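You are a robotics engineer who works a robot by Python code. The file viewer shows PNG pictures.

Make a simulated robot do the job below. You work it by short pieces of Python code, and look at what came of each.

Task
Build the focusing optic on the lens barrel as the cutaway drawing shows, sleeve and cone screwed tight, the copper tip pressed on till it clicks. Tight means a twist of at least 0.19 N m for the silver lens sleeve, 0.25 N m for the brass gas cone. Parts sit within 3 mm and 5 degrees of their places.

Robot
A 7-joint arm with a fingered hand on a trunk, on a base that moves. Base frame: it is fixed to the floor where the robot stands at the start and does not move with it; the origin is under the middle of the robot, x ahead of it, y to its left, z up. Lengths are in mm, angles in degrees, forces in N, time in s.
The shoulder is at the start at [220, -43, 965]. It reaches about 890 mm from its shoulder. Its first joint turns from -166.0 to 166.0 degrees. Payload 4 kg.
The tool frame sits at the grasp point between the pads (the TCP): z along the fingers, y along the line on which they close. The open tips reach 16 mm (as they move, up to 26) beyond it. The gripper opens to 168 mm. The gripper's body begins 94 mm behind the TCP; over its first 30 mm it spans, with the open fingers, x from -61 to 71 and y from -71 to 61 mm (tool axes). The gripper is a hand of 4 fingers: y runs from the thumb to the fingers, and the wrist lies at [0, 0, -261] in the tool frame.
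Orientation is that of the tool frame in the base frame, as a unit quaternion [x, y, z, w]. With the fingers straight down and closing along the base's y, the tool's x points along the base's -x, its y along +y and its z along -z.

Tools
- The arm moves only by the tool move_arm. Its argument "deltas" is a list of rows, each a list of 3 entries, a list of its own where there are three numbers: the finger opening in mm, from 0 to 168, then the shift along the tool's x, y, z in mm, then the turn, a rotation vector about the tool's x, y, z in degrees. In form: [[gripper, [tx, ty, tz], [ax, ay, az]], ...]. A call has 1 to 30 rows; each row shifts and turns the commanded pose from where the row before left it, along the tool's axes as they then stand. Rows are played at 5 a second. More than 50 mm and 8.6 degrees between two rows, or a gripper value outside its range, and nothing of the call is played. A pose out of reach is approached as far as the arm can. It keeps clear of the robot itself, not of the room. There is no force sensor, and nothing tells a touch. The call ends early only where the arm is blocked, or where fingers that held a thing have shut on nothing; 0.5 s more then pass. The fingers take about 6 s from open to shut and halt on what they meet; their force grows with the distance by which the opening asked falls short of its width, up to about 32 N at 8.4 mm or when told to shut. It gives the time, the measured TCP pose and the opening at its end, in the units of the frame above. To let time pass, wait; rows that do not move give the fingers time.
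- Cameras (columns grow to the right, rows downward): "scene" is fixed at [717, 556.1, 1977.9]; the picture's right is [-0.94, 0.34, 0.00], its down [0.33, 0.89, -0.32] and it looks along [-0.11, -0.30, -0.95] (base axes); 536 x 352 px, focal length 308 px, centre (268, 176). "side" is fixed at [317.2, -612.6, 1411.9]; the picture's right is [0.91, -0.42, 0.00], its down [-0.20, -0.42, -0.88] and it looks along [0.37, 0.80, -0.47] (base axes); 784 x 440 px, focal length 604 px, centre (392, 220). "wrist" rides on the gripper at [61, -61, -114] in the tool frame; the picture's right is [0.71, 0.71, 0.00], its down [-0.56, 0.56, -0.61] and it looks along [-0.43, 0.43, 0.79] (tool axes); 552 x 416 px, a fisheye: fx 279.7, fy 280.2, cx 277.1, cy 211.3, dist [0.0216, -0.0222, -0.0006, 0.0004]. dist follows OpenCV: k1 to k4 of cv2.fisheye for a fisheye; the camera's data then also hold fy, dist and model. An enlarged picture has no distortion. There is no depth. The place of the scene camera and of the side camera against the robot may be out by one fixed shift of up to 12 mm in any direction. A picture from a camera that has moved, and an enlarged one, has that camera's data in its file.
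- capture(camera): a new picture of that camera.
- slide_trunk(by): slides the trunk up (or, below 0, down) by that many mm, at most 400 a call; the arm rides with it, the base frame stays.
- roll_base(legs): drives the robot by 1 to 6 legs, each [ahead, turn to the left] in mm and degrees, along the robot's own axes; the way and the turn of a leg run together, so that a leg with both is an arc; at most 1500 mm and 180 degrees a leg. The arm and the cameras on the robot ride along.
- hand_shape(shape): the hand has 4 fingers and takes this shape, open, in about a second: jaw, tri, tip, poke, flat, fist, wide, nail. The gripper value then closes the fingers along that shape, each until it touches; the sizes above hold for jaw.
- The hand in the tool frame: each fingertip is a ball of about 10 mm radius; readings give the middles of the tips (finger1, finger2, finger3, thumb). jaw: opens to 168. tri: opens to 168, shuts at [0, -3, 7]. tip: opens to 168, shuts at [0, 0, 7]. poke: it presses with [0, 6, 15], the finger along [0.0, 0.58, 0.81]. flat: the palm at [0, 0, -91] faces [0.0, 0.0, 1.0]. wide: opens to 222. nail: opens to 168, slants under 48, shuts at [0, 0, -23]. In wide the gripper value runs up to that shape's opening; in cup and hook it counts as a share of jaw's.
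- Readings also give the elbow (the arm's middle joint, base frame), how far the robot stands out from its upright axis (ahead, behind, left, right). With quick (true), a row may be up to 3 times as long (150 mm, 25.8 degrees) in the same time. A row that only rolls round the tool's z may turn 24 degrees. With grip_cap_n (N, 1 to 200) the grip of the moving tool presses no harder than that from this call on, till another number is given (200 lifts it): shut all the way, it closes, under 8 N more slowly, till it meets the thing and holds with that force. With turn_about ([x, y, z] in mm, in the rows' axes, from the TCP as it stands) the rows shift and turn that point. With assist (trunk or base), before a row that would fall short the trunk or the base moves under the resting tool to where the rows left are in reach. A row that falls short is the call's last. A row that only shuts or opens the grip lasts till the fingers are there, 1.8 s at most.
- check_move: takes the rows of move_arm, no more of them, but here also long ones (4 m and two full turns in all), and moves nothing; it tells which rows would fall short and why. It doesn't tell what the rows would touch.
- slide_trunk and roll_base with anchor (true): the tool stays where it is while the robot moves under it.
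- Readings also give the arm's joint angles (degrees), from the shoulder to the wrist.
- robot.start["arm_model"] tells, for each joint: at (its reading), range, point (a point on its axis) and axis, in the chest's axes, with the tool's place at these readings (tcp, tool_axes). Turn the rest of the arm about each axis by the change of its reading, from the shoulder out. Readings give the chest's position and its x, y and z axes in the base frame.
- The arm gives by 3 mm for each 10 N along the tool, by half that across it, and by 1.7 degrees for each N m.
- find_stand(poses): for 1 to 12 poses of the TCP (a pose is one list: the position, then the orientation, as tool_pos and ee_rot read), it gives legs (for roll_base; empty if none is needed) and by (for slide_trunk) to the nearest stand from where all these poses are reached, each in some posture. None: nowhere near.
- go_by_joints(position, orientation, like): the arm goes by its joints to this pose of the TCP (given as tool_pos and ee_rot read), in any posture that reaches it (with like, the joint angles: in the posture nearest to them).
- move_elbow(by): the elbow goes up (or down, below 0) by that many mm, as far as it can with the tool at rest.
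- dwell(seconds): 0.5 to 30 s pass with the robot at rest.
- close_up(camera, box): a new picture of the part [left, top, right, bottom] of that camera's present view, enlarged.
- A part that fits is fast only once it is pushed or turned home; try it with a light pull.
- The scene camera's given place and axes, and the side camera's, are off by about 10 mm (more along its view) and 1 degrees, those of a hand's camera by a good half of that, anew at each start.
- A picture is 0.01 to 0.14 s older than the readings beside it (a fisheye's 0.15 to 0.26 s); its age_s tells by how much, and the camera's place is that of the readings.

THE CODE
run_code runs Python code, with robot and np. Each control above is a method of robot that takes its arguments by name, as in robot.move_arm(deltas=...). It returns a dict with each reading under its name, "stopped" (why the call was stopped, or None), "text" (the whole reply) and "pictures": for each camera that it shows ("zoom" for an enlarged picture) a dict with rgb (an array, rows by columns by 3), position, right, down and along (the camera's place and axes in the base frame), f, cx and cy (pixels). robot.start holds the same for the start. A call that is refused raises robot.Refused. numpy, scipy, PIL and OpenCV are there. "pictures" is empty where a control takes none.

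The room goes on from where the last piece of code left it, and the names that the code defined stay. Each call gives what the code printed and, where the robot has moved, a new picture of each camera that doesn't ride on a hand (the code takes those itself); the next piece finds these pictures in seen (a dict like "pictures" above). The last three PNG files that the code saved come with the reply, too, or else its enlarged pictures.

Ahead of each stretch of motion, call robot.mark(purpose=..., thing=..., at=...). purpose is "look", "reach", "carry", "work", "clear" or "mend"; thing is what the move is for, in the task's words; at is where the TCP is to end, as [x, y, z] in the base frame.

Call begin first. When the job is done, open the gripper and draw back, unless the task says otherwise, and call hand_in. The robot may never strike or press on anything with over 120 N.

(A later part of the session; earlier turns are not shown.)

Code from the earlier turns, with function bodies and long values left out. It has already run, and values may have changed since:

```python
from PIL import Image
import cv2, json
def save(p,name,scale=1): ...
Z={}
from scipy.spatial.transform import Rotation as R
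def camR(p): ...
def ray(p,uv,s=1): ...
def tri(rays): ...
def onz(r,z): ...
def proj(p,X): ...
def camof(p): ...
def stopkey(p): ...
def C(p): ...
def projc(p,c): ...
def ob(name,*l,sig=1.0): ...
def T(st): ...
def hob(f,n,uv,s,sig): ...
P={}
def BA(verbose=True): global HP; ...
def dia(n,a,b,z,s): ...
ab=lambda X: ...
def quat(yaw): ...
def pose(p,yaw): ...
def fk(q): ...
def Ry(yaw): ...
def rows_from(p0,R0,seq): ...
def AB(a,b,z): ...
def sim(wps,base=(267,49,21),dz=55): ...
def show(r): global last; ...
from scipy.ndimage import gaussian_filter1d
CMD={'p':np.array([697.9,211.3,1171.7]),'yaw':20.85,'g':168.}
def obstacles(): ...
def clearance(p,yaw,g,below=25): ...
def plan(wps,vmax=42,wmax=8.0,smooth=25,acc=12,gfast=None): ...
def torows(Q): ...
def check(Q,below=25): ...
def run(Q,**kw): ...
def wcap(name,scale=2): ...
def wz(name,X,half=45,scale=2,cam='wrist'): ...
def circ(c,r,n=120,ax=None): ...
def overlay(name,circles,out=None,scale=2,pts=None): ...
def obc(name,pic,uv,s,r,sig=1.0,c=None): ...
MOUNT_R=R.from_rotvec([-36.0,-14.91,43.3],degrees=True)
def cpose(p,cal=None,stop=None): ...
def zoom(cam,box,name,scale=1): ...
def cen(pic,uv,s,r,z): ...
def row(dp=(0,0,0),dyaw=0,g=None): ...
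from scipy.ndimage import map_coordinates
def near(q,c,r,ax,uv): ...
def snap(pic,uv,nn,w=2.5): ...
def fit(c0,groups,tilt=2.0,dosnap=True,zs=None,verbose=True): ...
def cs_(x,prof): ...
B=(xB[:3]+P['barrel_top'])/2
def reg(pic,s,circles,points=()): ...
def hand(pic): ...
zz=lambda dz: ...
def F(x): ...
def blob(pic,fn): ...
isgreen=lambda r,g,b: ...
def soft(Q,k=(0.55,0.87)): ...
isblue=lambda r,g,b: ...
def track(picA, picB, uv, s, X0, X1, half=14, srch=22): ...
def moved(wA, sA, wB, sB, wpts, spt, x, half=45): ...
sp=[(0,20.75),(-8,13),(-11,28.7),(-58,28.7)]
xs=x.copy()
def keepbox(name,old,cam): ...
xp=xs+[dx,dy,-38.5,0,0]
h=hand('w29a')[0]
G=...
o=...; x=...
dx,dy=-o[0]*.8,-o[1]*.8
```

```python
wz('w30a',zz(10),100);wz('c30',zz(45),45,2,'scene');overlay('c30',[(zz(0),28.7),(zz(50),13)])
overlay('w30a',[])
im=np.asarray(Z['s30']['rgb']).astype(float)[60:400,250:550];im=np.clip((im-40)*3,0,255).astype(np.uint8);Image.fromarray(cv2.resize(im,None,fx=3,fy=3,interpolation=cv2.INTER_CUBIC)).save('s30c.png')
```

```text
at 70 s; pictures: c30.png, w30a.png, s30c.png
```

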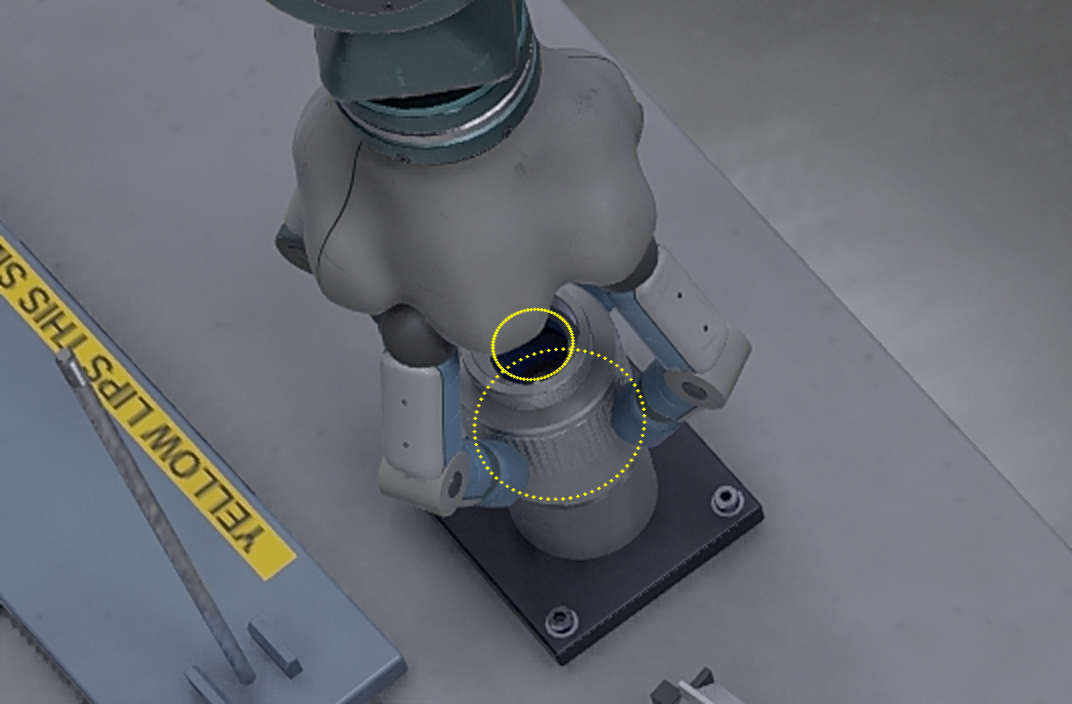

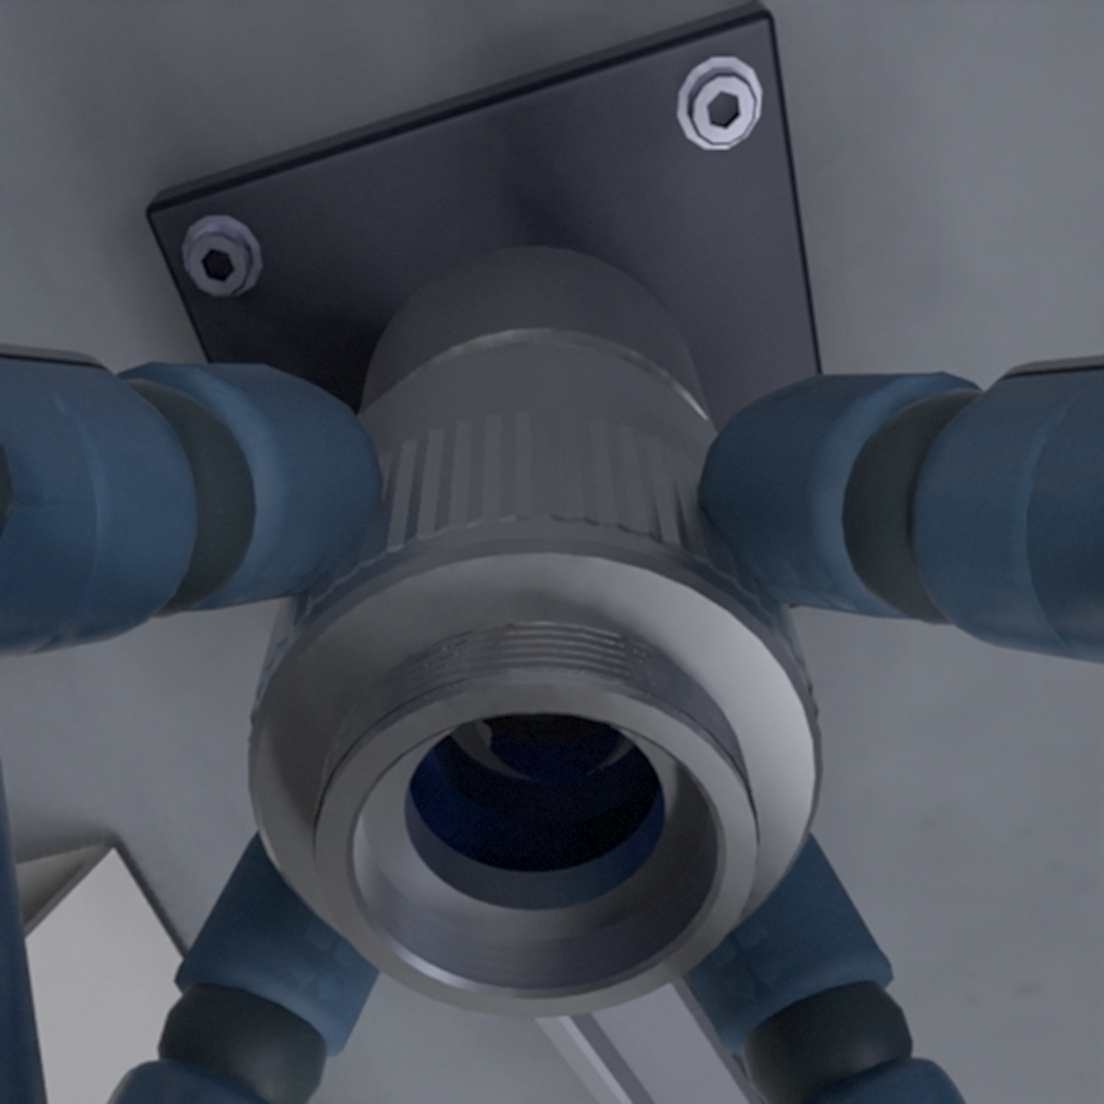

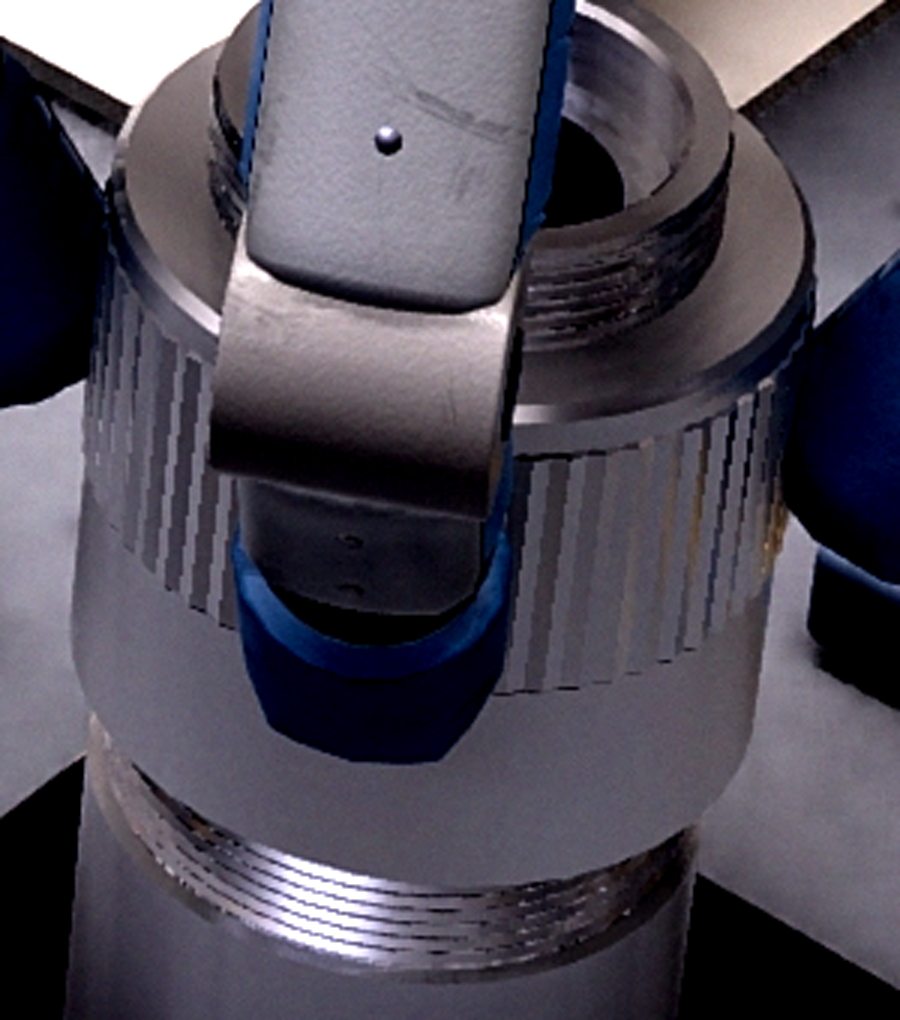

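```python
reg('w30a',2,[(zz(-12),26,[(538,328),(470,340),(610,342),(420,369),(670,378)]),(zz(-47),26,[(533,246),(460,263),(610,265)])],[(P['boltB'],(723,109)),(P['boltC'],(217,265))])
h=hand('w30a')[0];print(h)
cv_=lambda L:[(250+u/3,60+v/3) for u,v in L]
G=[('w30a',2,-8,13,[(406,808),(665,805),(536,909),(446,877),(626,877)]),('w30a',2,-58,28.7,[(533,343),(450,356),(615,358),(680,400)]),('w30a',2,-11,28.7,[(249,772),(821,762)]),
   ('s30',1,-58,28.7,cv_([(72,640),(750,730),(470,886),(350,869),(250,838),(150,782),(600,872),(680,835)])),('s30',1,-11,28.7,cv_([(816,265),(107,180),(160,85),(780,150)]))]
for t in (.01,2): x=fit(h+[0,0,20],G,tilt=t,dosnap=False);o=cs_(x,[(-58,1)])[0][0]-B;print(o)
```

```text
reg [ 0.04 -0.68  0.07  0.01  0.01  0.04] [ 0.6  0.7  0.3  0.7 -0.3 -0.2  0.9 -0.2  0.7  0.9  0.4  1.1  0.1 -1.1  0.1  0.   0.1  0.3]
[ 714.13 -114.65  913.65]
fit [ 714.53 -115.38  933.82   -0.      0.  ] sd [0.07 0.13 0.16 0.01 0.01] res [ 0.1  1.2 -2.3  0.1 -0.8 -1.1 -0.9 -1.4  0.3 -0.5  0.3 -1.7  1.8  0.1  1.1  0.  -2.3 -1.1 -1.  -0.  -2.5 -0.3 -1.6 -0.   0.   0. ]
[ 1.63  0.94 -0.26]
fit [ 714.76 -114.94  933.78   -0.73    0.75] sd [0.13 0.28 0.17 0.34 0.32] res [ 0.7  0.5 -1.7  0.8 -0.4 -0.4 -0.8 -0.   2.2 -0.4  0.1 -0.5  1.1  0.   1.1  0.3 -1.6 -1.2 -1.  -0.5 -2.1  0.1 -2.3 -0.2  0.2  0. ]
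[ 1.1   0.64 -0.29]
at 70 s; pictures: none, as the robot has not moved
```

```python
dx,dy=712.9-CMD['p'][0],-115.1-CMD['p'][1]
run([row((dx,dy,-.3)),row((dx,dy,-.8),-6),row((dx,dy,-1.2),-18),row((dx,dy,-1.4),-36),row((dx,dy,-1.6),-56),row((dx,dy,-1.8),-76),row((dx,dy,-2),-96),row((dx,dy,-2.1),-116),row((dx,dy,-2.2),-131)])
def sidecrop(name,cs=(),z=20,gain=2.2):
    wz(name,zz(z),65,1,'side');overlay(name,list(cs),scale=1.5)
sidecrop('s31',cs_(zz(57),[(0,20.75),(-58,28.7)]));print(last['text'])
```

```text
t 72.8 stopped None pos [714.6, -115.9, 908.8] yaw,ry,rx [-83.03  -0.25  -0.07] w 59.9
  tips [[35.5, -0.1, 4.9], [-0.1, 35.0, 5.0], [-35.0, -0.2, 5.9], [-0.3, -35.7, 4.8]] q [52.3, -8.7, 1.8, 136.4, -0.2, 41.6, -29.5] base [272.5, 46.3, 20.8] chest [273.6, 50.7, 1100.0]
  cmd {'p': array([ 712.9 , -115.1 ,  910.73]), 'yaw': np.float64(-83.0), 'g': np.float64(46.0)} meas-cmd [ 1.7  -0.8  -1.93]
clock: 72.8
tool_pos: [714.6, -115.9, 908.8]
ee_rot: [0.663, 0.749, 0.001, 0.002]
gripper_width: 59.9
shape: jaw
fingertips: [[35.5, -0.1, 4.9], [-0.1, 35.0, 5.0], [-35.0, -0.2, 5.9], [-0.3, -35.7, 4.8]]
joint angles: [52.3, -8.7, 1.8, 136.4, -0.2, 41.6, -29.5]
elbow: [513.5, -33.1, 1361.3]
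joints allow a turn about the tool's z of: [220.0, -160.0]
trunk travel left (down, up): [-584.0, 6.0]
robot x, y, heading: [272.5, 46.3, 20.8]
stands out: [435.0, 260.0, 267.0, 395.0]
chest position: [273.6, 50.7, 1100.0]
chest axes: [[0.9346, 0.3557, -0.0005], [-0.3557, 0.9346, 0.0002], [0.0005, 0.0, 1.0]]
at 73 s; pictures: scene, side, s31.png
```

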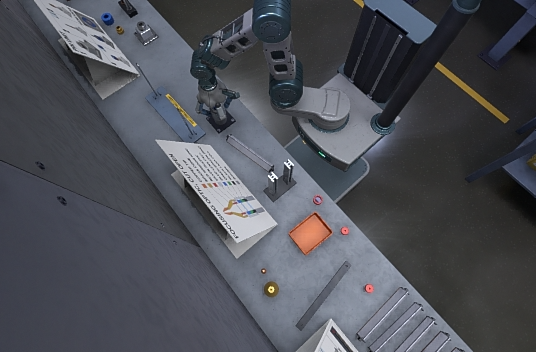

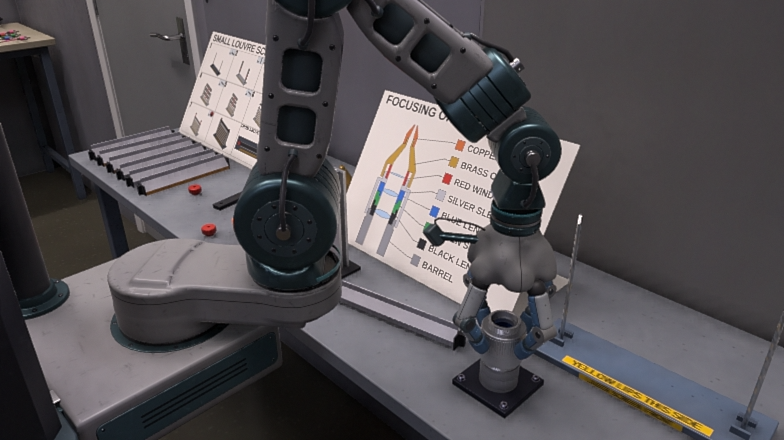

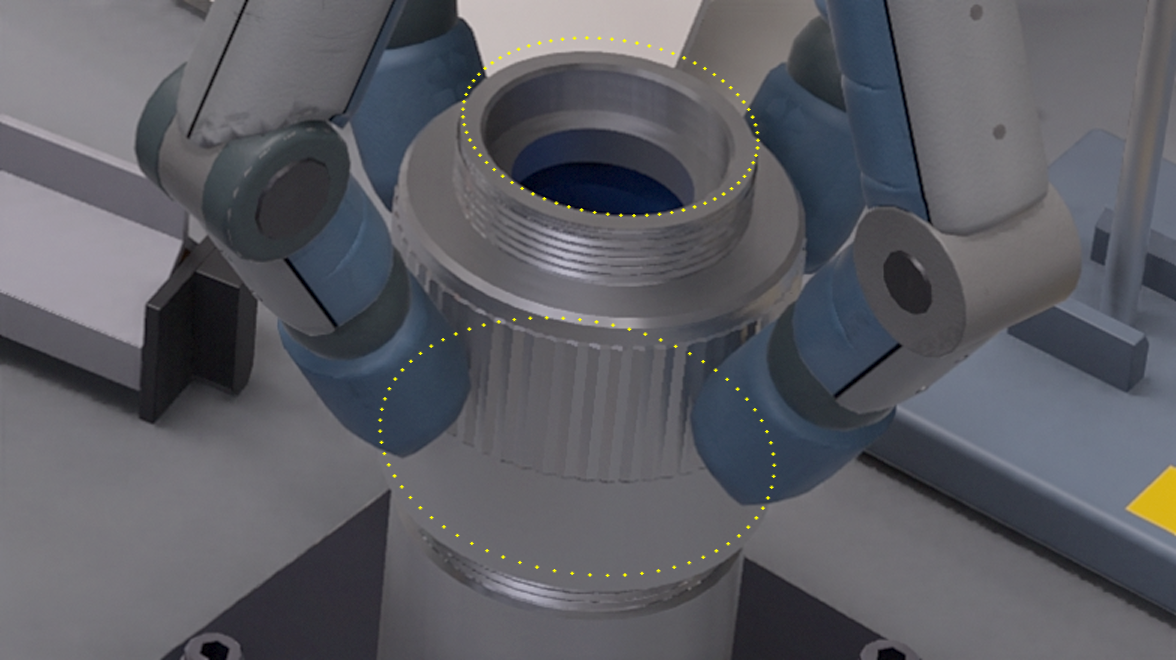

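```python
def topz(pic,arcs,zr,plot=False):
    q=C(pic);im=cv2.GaussianBlur(np.asarray(q['rgb']).astype(np.float32),(0,0),.7);a0=np.arctan2(q['position'][1]-B[1],q['position'][0]-B[0])
    out=[]
    for dz,r,ac,aw in arcs:
        t=a0+np.radians(np.linspace(ac-aw,ac+aw,60));zs=np.arange(zr[0],zr[1],.05);V=[]
        for z in zs:
            uv=proj(q,np.stack([B[0]+r*np.cos(t),B[1]+r*np.sin(t),0*t+B[2]+z+dz],1))-.5
            V.append([map_coordinates(im[...,c],[uv[:,1],uv[:,0]],order=1).mean() for c in range(3)])
        g=np.linalg.norm(gaussian_filter1d(np.array(V),3,axis=0,order=1),axis=1);out.append(round(float(zs[g.argmax()]),2))
    return out
SA=[(0,20.75,180,25),(-8,13,180,40),(-14,13,180,40),(-58,28.7,0,25)]
print(topz('s31',SA,(53,56)))
wz('w31a',zz(25),100,1)
def turn(deg,dz,step=22,g=None,dxy=(0,0),ease=True):
    n=int(np.ceil(abs(deg)/step))
    w=np.ones(n) if not ease or n<3 else np.r_[.5,np.ones(n-1),.5]
    f=np.cumsum(w)/w.sum();return [row((dxy[0]*t,dxy[1]*t,dz*t),deg*t,g) for t in f]
run(turn(-180,-2.0))
sidecrop('s32',cs_(zz(50),[(0,20.75)]));print(topz('s32',SA,(49,56)));wz('w32a',zz(25),100,1)
```

```text
[54.6, 54.5, 54.5, 53.25]
t 75.3 stopped None pos [711.6, -115.3, 908.9] yaw,ry,rx [97.06 -0.15  0.17] w 60.6
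  tips [[35.5, -0.1, 4.9], [-0.1, 35.0, 5.0], [-35.0, -0.2, 5.9], [-0.3, -35.7, 4.8]] q [25.3, 34.5, 5.2, 132.6, -0.3, 42.1, 134.2] base [272.5, 46.3, 20.9] chest [273.1, 50.6, 1100.4]
  cmd {'p': array([ 712.9 , -115.1 ,  908.73]), 'yaw': np.float64(-263.0), 'g': np.float64(46.0)} meas-cmd [-1.3  -0.2   0.17]
[53.8, 53.75, 53.75, 50.35]
at 75 s; pictures: scene, side, w31a.png, s32.png, w32a.png
```

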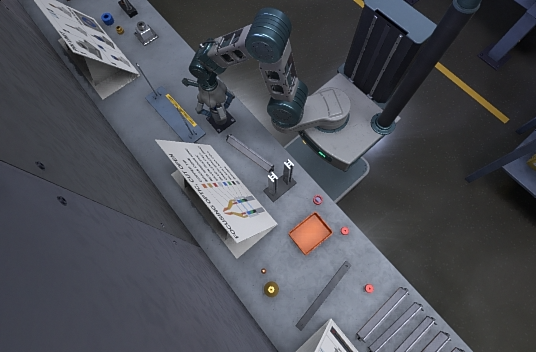

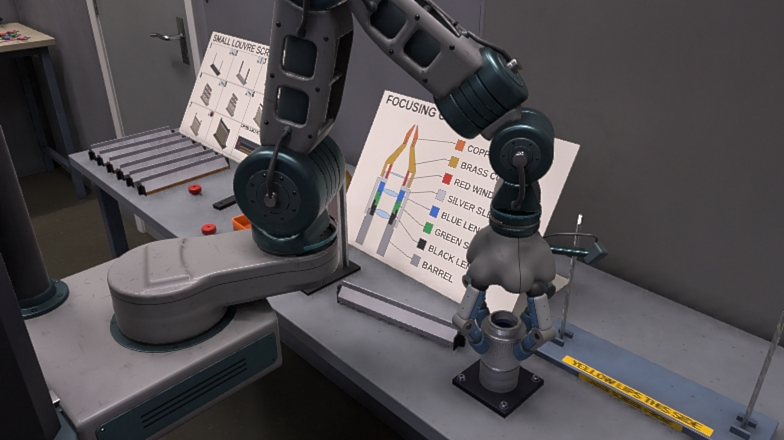

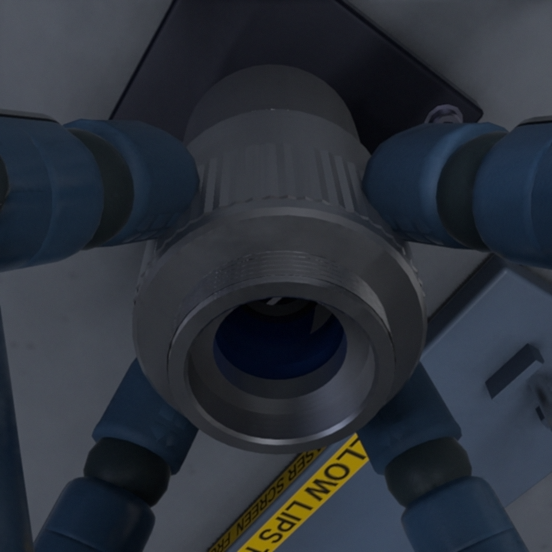

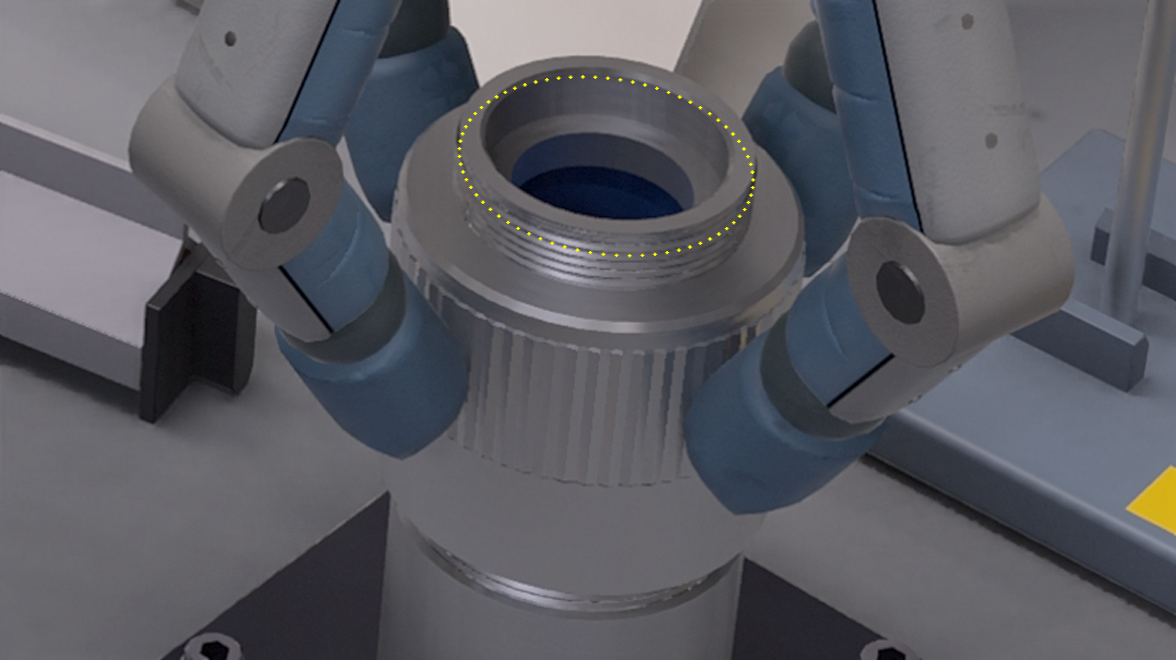

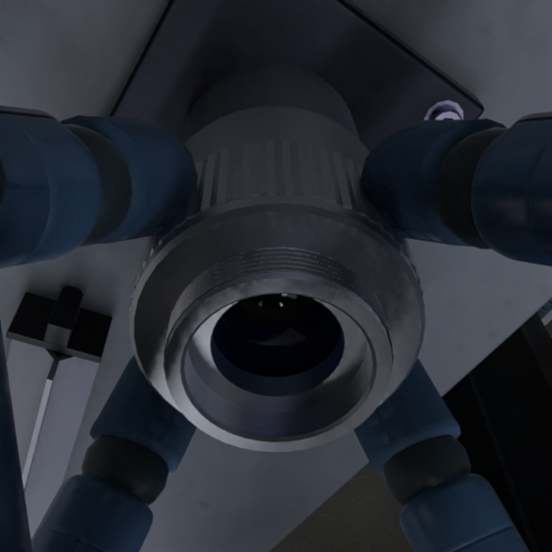

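```python
def regrip(yaw_to,gopen,gshut,cap,dz=0):
    rows=[row(g=gopen)]+turn(yaw_to-CMD['yaw'],dz,23.5,gopen)
    e=rows[-1].copy();e[4]=gshut;rows.append(e)
    return run(rows,grip_cap_n=cap)
H=[53.77]
for k in range(2):
    regrip(58,68,46,18)
    run(turn(-321,-1.5,23))
    sidecrop('s33_%d'%k,cs_(zz(50),[(0,20.75)]));t=topz('s33_%d'%k,SA[:3],(49,55));print('height',t);H.append(np.median(t))
    if not 1.1<H[-2]-H[-1]<1.6: break
```

```text
t 80.6 stopped None pos [712.1, -117.5, 906.7] yaw,ry,rx [58.15 -0.11 -0.2 ] w 56.8
  tips [[34.4, -0.4, 6.0], [-0.2, 34.1, 6.2], [-35.9, 0.1, 5.6], [-0.3, -35.7, 4.8]] q [71.2, -38.5, 6.3, 131.8, 0.3, 41.8, -160.1] base [272.5, 46.3, 20.8] chest [273.3, 50.6, 1100.0]
  cmd {'p': array([ 712.9 , -115.1 ,  908.73]), 'yaw': np.float64(58.0), 'g': np.float64(46.0)} meas-cmd [-0.8  -2.4  -2.03]
t 84.1 stopped None pos [711.9, -116.8, 905.9] yaw,ry,rx [96.81  0.16 -0.01] w 56.7
  tips [[34.4, -0.4, 6.0], [-0.2, 34.1, 6.2], [-34.1, -0.1, 7.1], [-0.3, -35.7, 4.8]] q [25.4, 33.8, 5.8, 132.8, 0.2, 41.4, 134.6] base [272.5, 46.3, 20.8] chest [272.2, 49.7, 1099.9]
  cmd {'p': array([ 712.9 , -115.1 ,  907.23]), 'yaw': np.float64(-263.0), 'g': np.float64(46.0)} meas-cmd [-1.   -1.7  -1.33]
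height [52.5, 52.45, 52.4]
t 89.8 stopped None pos [711.2, -115.7, 906.4] yaw,ry,rx [58.05  0.11  0.2 ] w 54.6
  tips [[34.8, 0.2, 6.5], [-0.2, 34.1, 6.2], [-34.1, -0.1, 7.1], [-0.4, -35.7, 5.9]] q [71.5, -38.7, 6.6, 131.3, 0.0, 42.3, -160.0] base [272.5, 46.3, 20.8] chest [272.7, 49.8, 1099.3]
  cmd {'p': array([ 712.9 , -115.1 ,  907.23]), 'yaw': np.float64(58.0), 'g': np.float64(46.0)} meas-cmd [-1.7  -0.6  -0.83]
t 93.3 stopped None pos [712.0, -116.9, 905.2] yaw,ry,rx [96.97  0.08 -0.09] w 54.7
  tips [[34.1, 0.3, 5.9], [-0.2, 34.1, 6.2], [-34.1, -0.1, 7.1], [-0.4, -35.7, 5.9]] q [23.9, 36.1, 6.4, 132.1, 0.2, 41.5, 133.7] base [272.5, 46.3, 20.8] chest [272.3, 49.9, 1099.5]
  cmd {'p': array([ 712.9 , -115.1 ,  905.73]), 'yaw': np.float64(-263.0), 'g': np.float64(46.0)} meas-cmd [-0.9  -1.8  -0.53]
height [51.15, 51.1, 51.1]
at 93 s; pictures: scene, side, s33_0.png, s33_1.png
```

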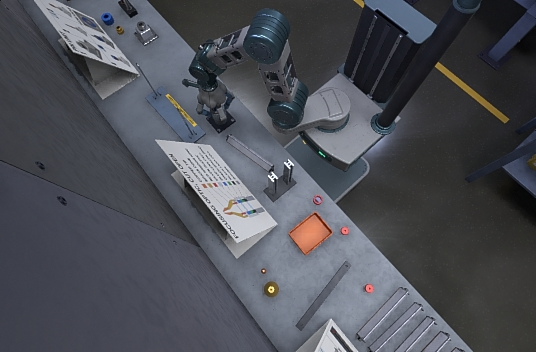

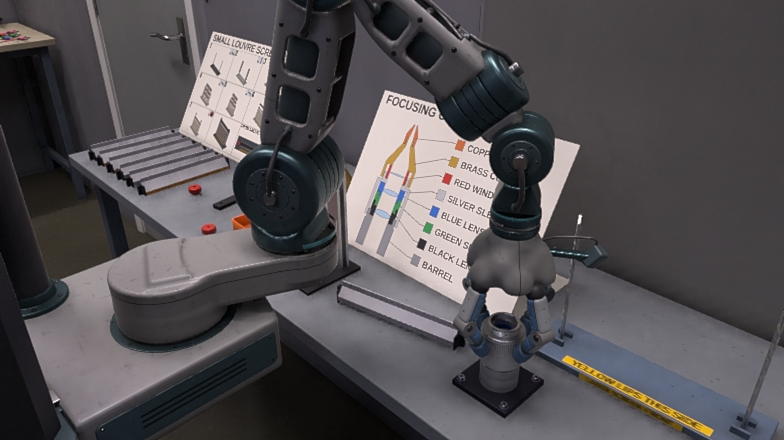

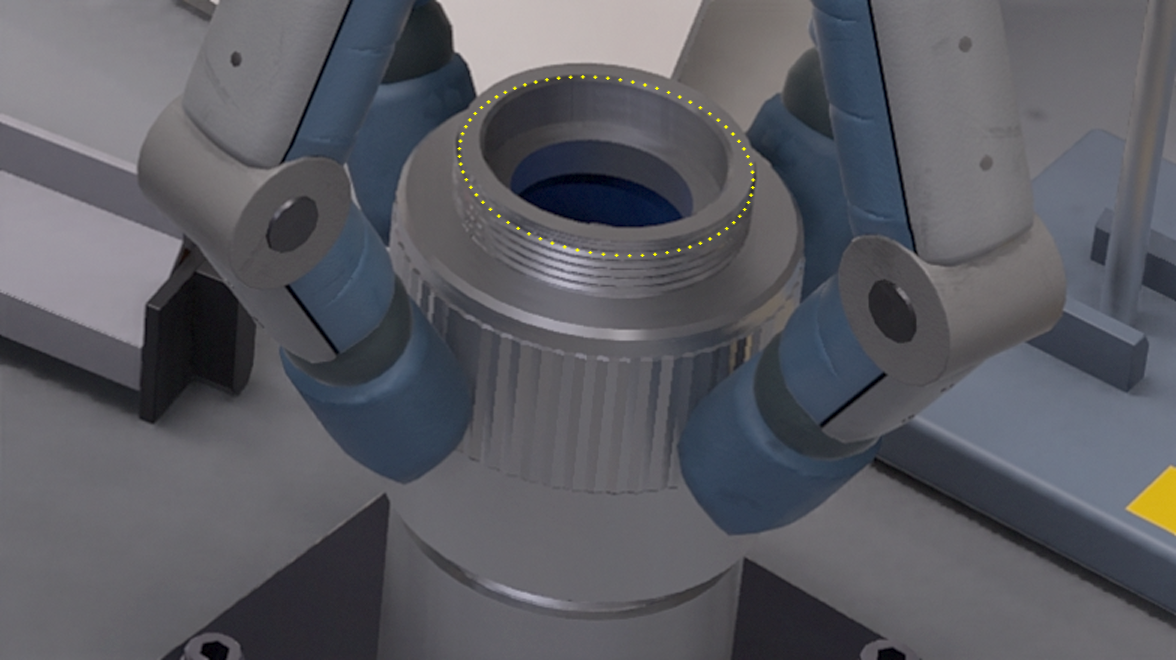

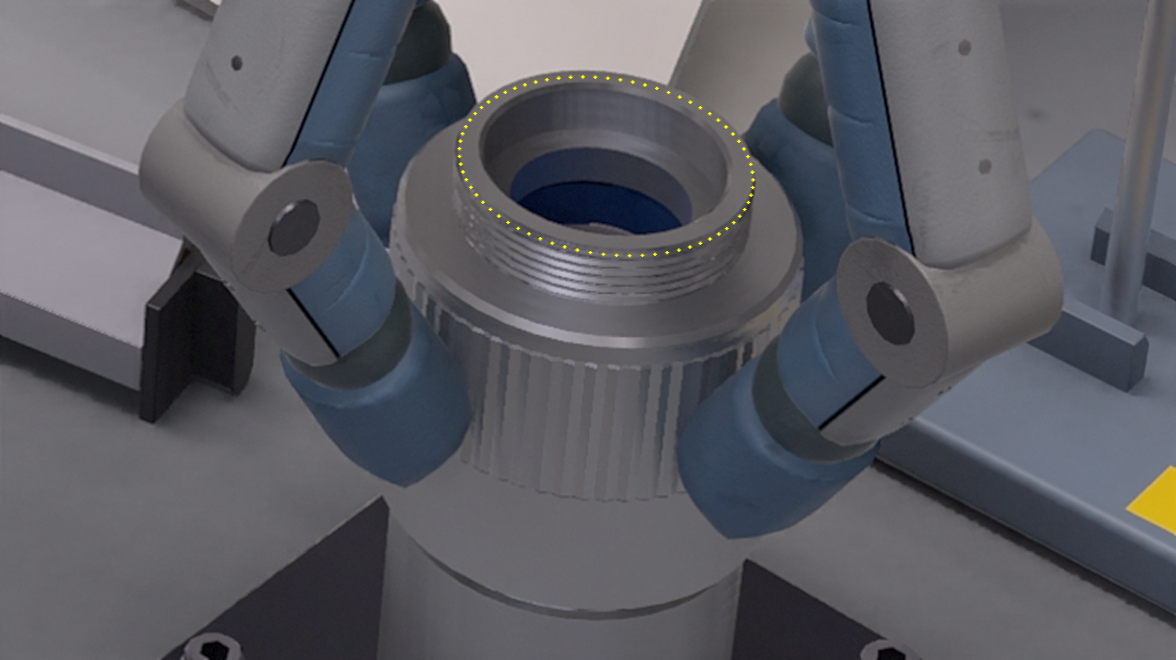

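```python
bt=topz('s24',[(0,13,180,40),(0,13,0,40)],(34.5,38));print('blue top',bt)
rem=(H[-1]-14-bt[0])/1.5*360;print('remaining deg',rem)
def lag():
    q=last['joint angles'];e=(R.from_quat(last['ee_rot'])*Ry(CMD['yaw']).inv()).as_rotvec(degrees=True)[2]
    p=robot.capture(camera='wrist')['pictures']['wrist'];e3=(R.from_matrix(camR(p))*MOUNT_R.inv()*Ry(CMD['yaw']).inv()).as_rotvec(degrees=True)[2]
    e2=-(q[0]+q[1]+q[6]+CMD['yaw']+69.25);print('  LAG',np.round([e,e2,e3],2),'Nm ~',round((e+e2+e3)/3/1.7,2));return (e+e2+e3)/3
def knurl(name): return zoom('wrist',[232,110,332,210],name,1)
lag()
regrip(58,68,46,10);lag();knurl('k0')
run(turn(-min(141,rem-30),-.6,22));lag();knurl('k1')
sidecrop('s34',cs_(zz(50),[(0,20.75)]));print(topz('s34',SA[:3],(49,55)))
```

```text
blue top [36.3, 36.55]
remaining deg 192.00000000000102
  LAG [-0.03  0.05 -0.04] Nm ~ -0.0
t 98.7 stopped None pos [712.2, -114.8, 905.5] yaw,ry,rx [58.05 -0.1   0.06] w 57.5
  tips [[36.1, -1.2, 5.8], [0.6, 35.4, 6.4], [-36.2, 0.5, 5.6], [0.1, -37.2, 6.4]] q [72.3, -40.1, 7.0, 131.3, 0.0, 41.6, -159.4] base [272.5, 46.3, 20.8] chest [273.0, 50.1, 1099.5]
  cmd {'p': array([ 712.9 , -115.1 ,  905.73]), 'yaw': np.float64(58.0), 'g': np.float64(46.0)} meas-cmd [-0.7   0.3  -0.23]
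  LAG [ 0.05 -0.05  0.08] Nm ~ 0.02
t 100.7 stopped None pos [713.6, -115.5, 904.2] yaw,ry,rx [-82.46   0.17   0.15] w 56.7
  tips [[36.1, -1.2, 5.8], [0.6, 35.4, 6.4], [-35.9, -0.3, 5.6], [0.1, -35.4, 5.7]] q [51.7, -7.8, 3.0, 136.5, -0.2, 40.6, -30.5] base [272.5, 46.3, 20.8] chest [273.4, 50.2, 1099.5]
  cmd {'p': array([ 712.9 , -115.1 ,  905.13]), 'yaw': np.float64(-83.0), 'g': np.float64(46.0)} meas-cmd [ 0.7  -0.4  -0.93]
  LAG [0.54 0.35 0.58] Nm ~ 0.29
[50.6, 50.55, 50.55]
at 101 s; pictures: scene, side, k0.png, k1.png, s34.png
```

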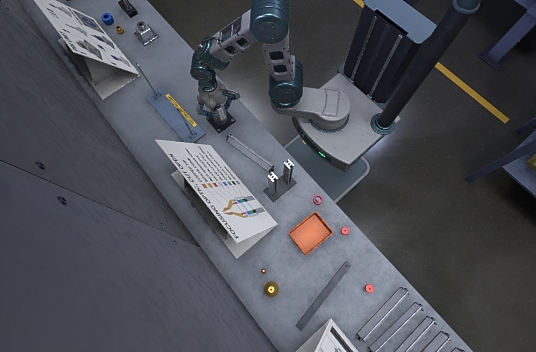

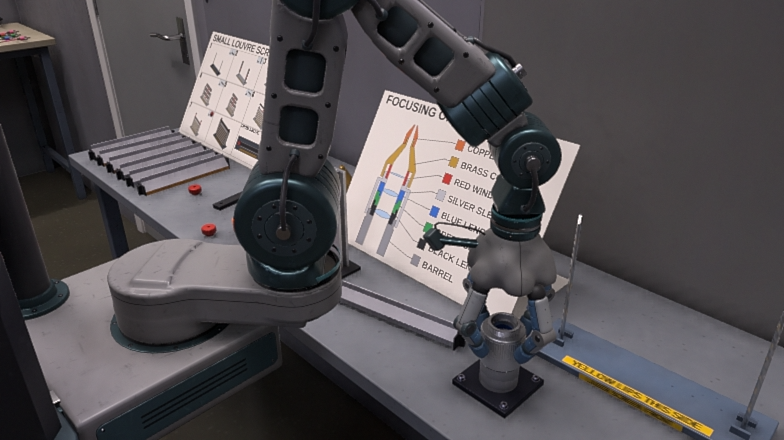

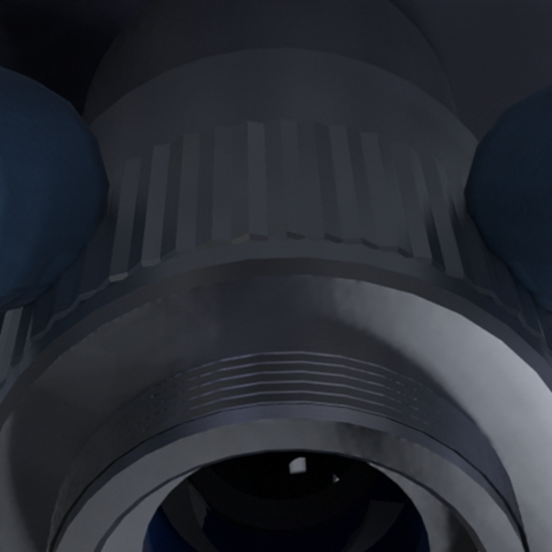

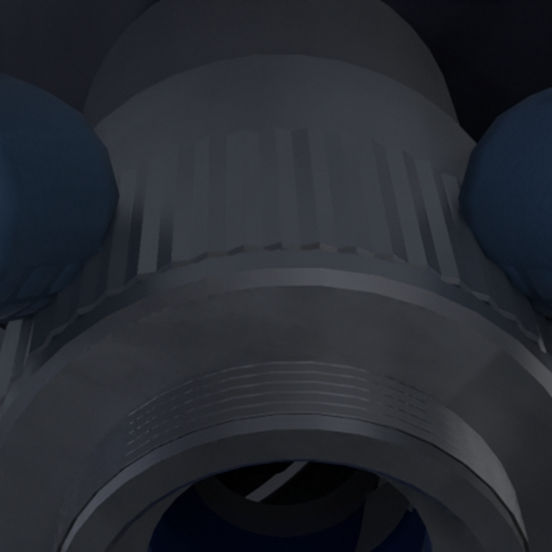

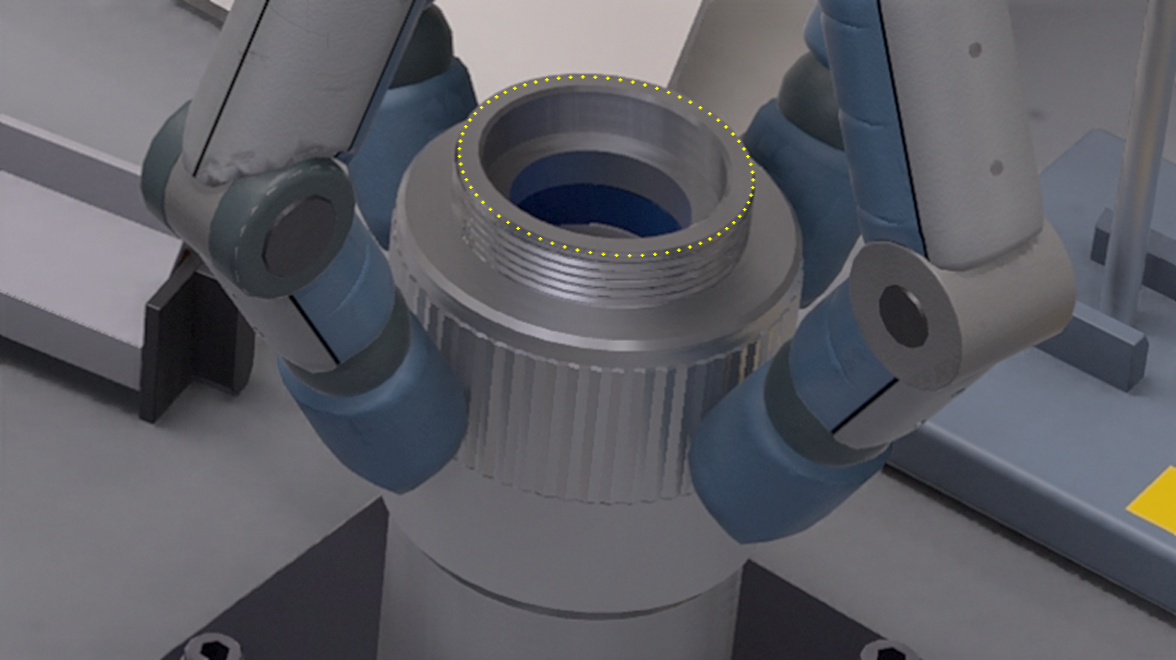

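```python
run([row(),row(dyaw=-3),row(dyaw=-6)],grip_cap_n=16);lag();knurl('k2')
sidecrop('s35',cs_(zz(50),[(0,20.75)]));print(topz('s35',SA[:3],(49,55)))
def phase(pic,z0,z1,r,aw=18):
    q=C(pic);im=np.asarray(q['rgb']).astype(float).mean(2);a0=np.arctan2(q['position'][1]-B[1],q['position'][0]-B[0])
    A=np.arange(-aw,aw,.1);t=a0+np.radians(A);V=0
    for z in np.linspace(z0,z1,25):
        uv=proj(q,np.stack([B[0]+r*np.cos(t),B[1]+r*np.sin(t),0*t+B[2]+z],1))-.5;V=V+map_coordinates(im,[uv[:,1],uv[:,0]],order=1)
    V=V-gaussian_filter1d(V,50);ns=np.arange(30,90);Fq=[np.sum(V*np.hanning(len(V))*np.exp(-1j*n*np.radians(A))) for n in ns];i=np.argmax(np.abs(Fq));return int(ns[i]),round(float(-np.degrees(np.angle(Fq[i]))/ns[i]),2)
print(phase('s34',18,32,29),phase('s35',18,32,29))
```

```text
t 101.8 stopped None pos [713.6, -115.5, 904.2] yaw,ry,rx [-87.    -0.07   0.25] w 56.6
  tips [[35.0, 0.7, 5.9], [0.6, 35.4, 6.4], [-35.9, -0.3, 5.6], [0.1, -35.4, 5.5]] q [51.0, -6.6, 2.8, 136.7, -0.3, 40.4, -26.4] base [272.5, 46.3, 20.8] chest [273.3, 50.2, 1099.5]
  cmd {'p': array([ 712.9 , -115.1 ,  905.13]), 'yaw': np.float64(-89.0), 'g': np.float64(46.0)} meas-cmd [ 0.7  -0.4  -0.93]
  LAG [2.   1.75 2.08] Nm ~ 1.14
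[50.6, 50.55, 50.55]
(59, 0.31) (59, 0.3)
at 102 s; pictures: scene, side, k2.png, s35.png
```

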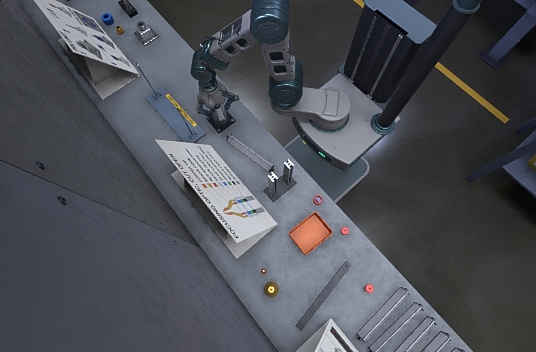

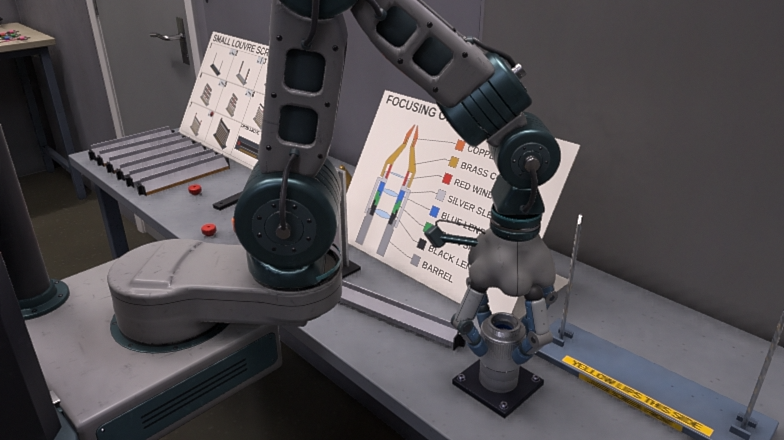

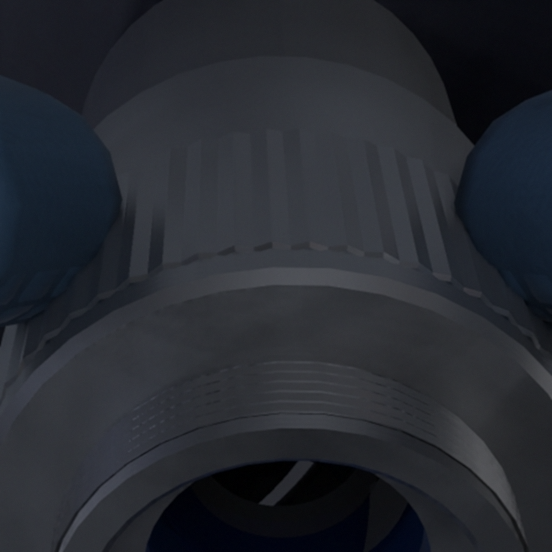

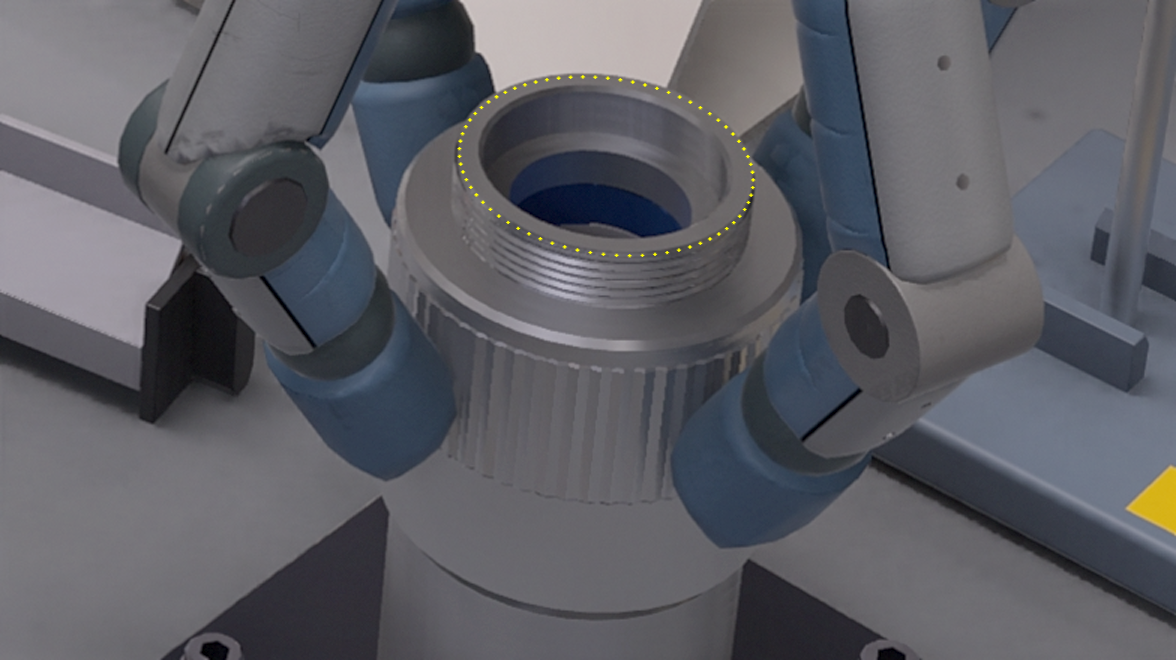

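```python
rd=P['red'].copy();tc=onz(ray(C('p3_scene'),(310,203),2),844);print(rd,tc,np.degrees(np.arctan2(*(tc-rd)[[1,0]])),np.linalg.norm((tc-rd)[:2]))
robot.mark(purpose='clear',thing='silver lens sleeve',at=F(CMD['p']+[0,0,55]))
run([row(g=68),row((0,0,6),g=68),row((0,0,26),g=68),row((0,0,55),g=68)])
sidecrop('s36',cs_(zz(50.5),[(0,20.75)]));print(topz('s36',SA[:3],(49,55)),phase('s36',18,32,29))
Q=soft(plan([([B[0]-3,B[1]+5,1000],-87,60),(AB(685,-110,1072),-75,52),(AB(650,110,1075),-62,52),([rd[0]+6,rd[1]+4,1030],-57,52),([rd[0]+.4,rd[1]+.6,970],-57,52),([rd[0]+.4,rd[1]+.6,875],-57,52)],vmax=44,acc=13,smooth=20),(.7,))
c,ok=check(Q,18)
if ok and c>15:
    robot.mark(purpose='reach',thing='red window ring',at=F(rd+[0,0,3]))
    run(Q);wcap('w37')
    wz('w37a',rd,55);overlay('w37a',cs_(rd,[(-1,16.9),(0,13),(-17,16.9)]));print(hand('w37a')[0])
```

```text
[473.52 342.74 836.63] [503.66 383.38 844.  ] 53.43717823215835 50.59547382389348
t 103.8 stopped None pos [711.5, -116.3, 957.6] yaw,ry,rx [-88.87  -0.16   0.16] w 68.1
  tips [[42.8, 0.2, 6.2], [-0.5, 42.8, 6.2], [-42.8, 0.1, 5.9], [0.2, -43.1, 6.9]] q [52.3, -8.4, -5.2, 132.7, -0.3, 52.5, -24.1] base [272.5, 46.3, 20.8] chest [273.4, 50.3, 1099.8]
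  cmd {'p': array([ 712.9 , -115.1 ,  960.13]), 'yaw': np.float64(-89.0), 'g': np.float64(68.0)} meas-cmd [-1.4  -1.2  -2.53]
[50.6, 50.55, 50.55] (59, 0.37)
22 rows; clearance [58, 61, 66, 81, 105, 119, 117, 93, 61, 43, 44, 44, 44, 45, 54, 67, 53, 46, 46, 46, 46, 46]
every row is in reach
t 108.8 stopped None pos [471.9, 341.5, 875.9] yaw,ry,rx [-56.72  -0.1   -0.05] w 52.7
  tips [[36.2, -0.2, 7.2], [0.6, 35.2, 5.5], [-36.4, 1.0, 6.1], [-0.1, -36.5, 5.9]] q [5.5, -78.8, 2.2, 146.1, 0.0, 31.8, 60.9] base [272.5, 46.3, 20.8] chest [273.0, 50.2, 1100.0]
  cmd {'p': array([473.92, 343.34, 875.  ]), 'yaw': np.float64(-57.0), 'g': np.float64(52.0)} meas-cmd [-2.02 -1.84  0.9 ]
[472.54 341.84 875.46]
at 109 s; pictures: scene, side, s36.png, w37.png, w37a.png
```

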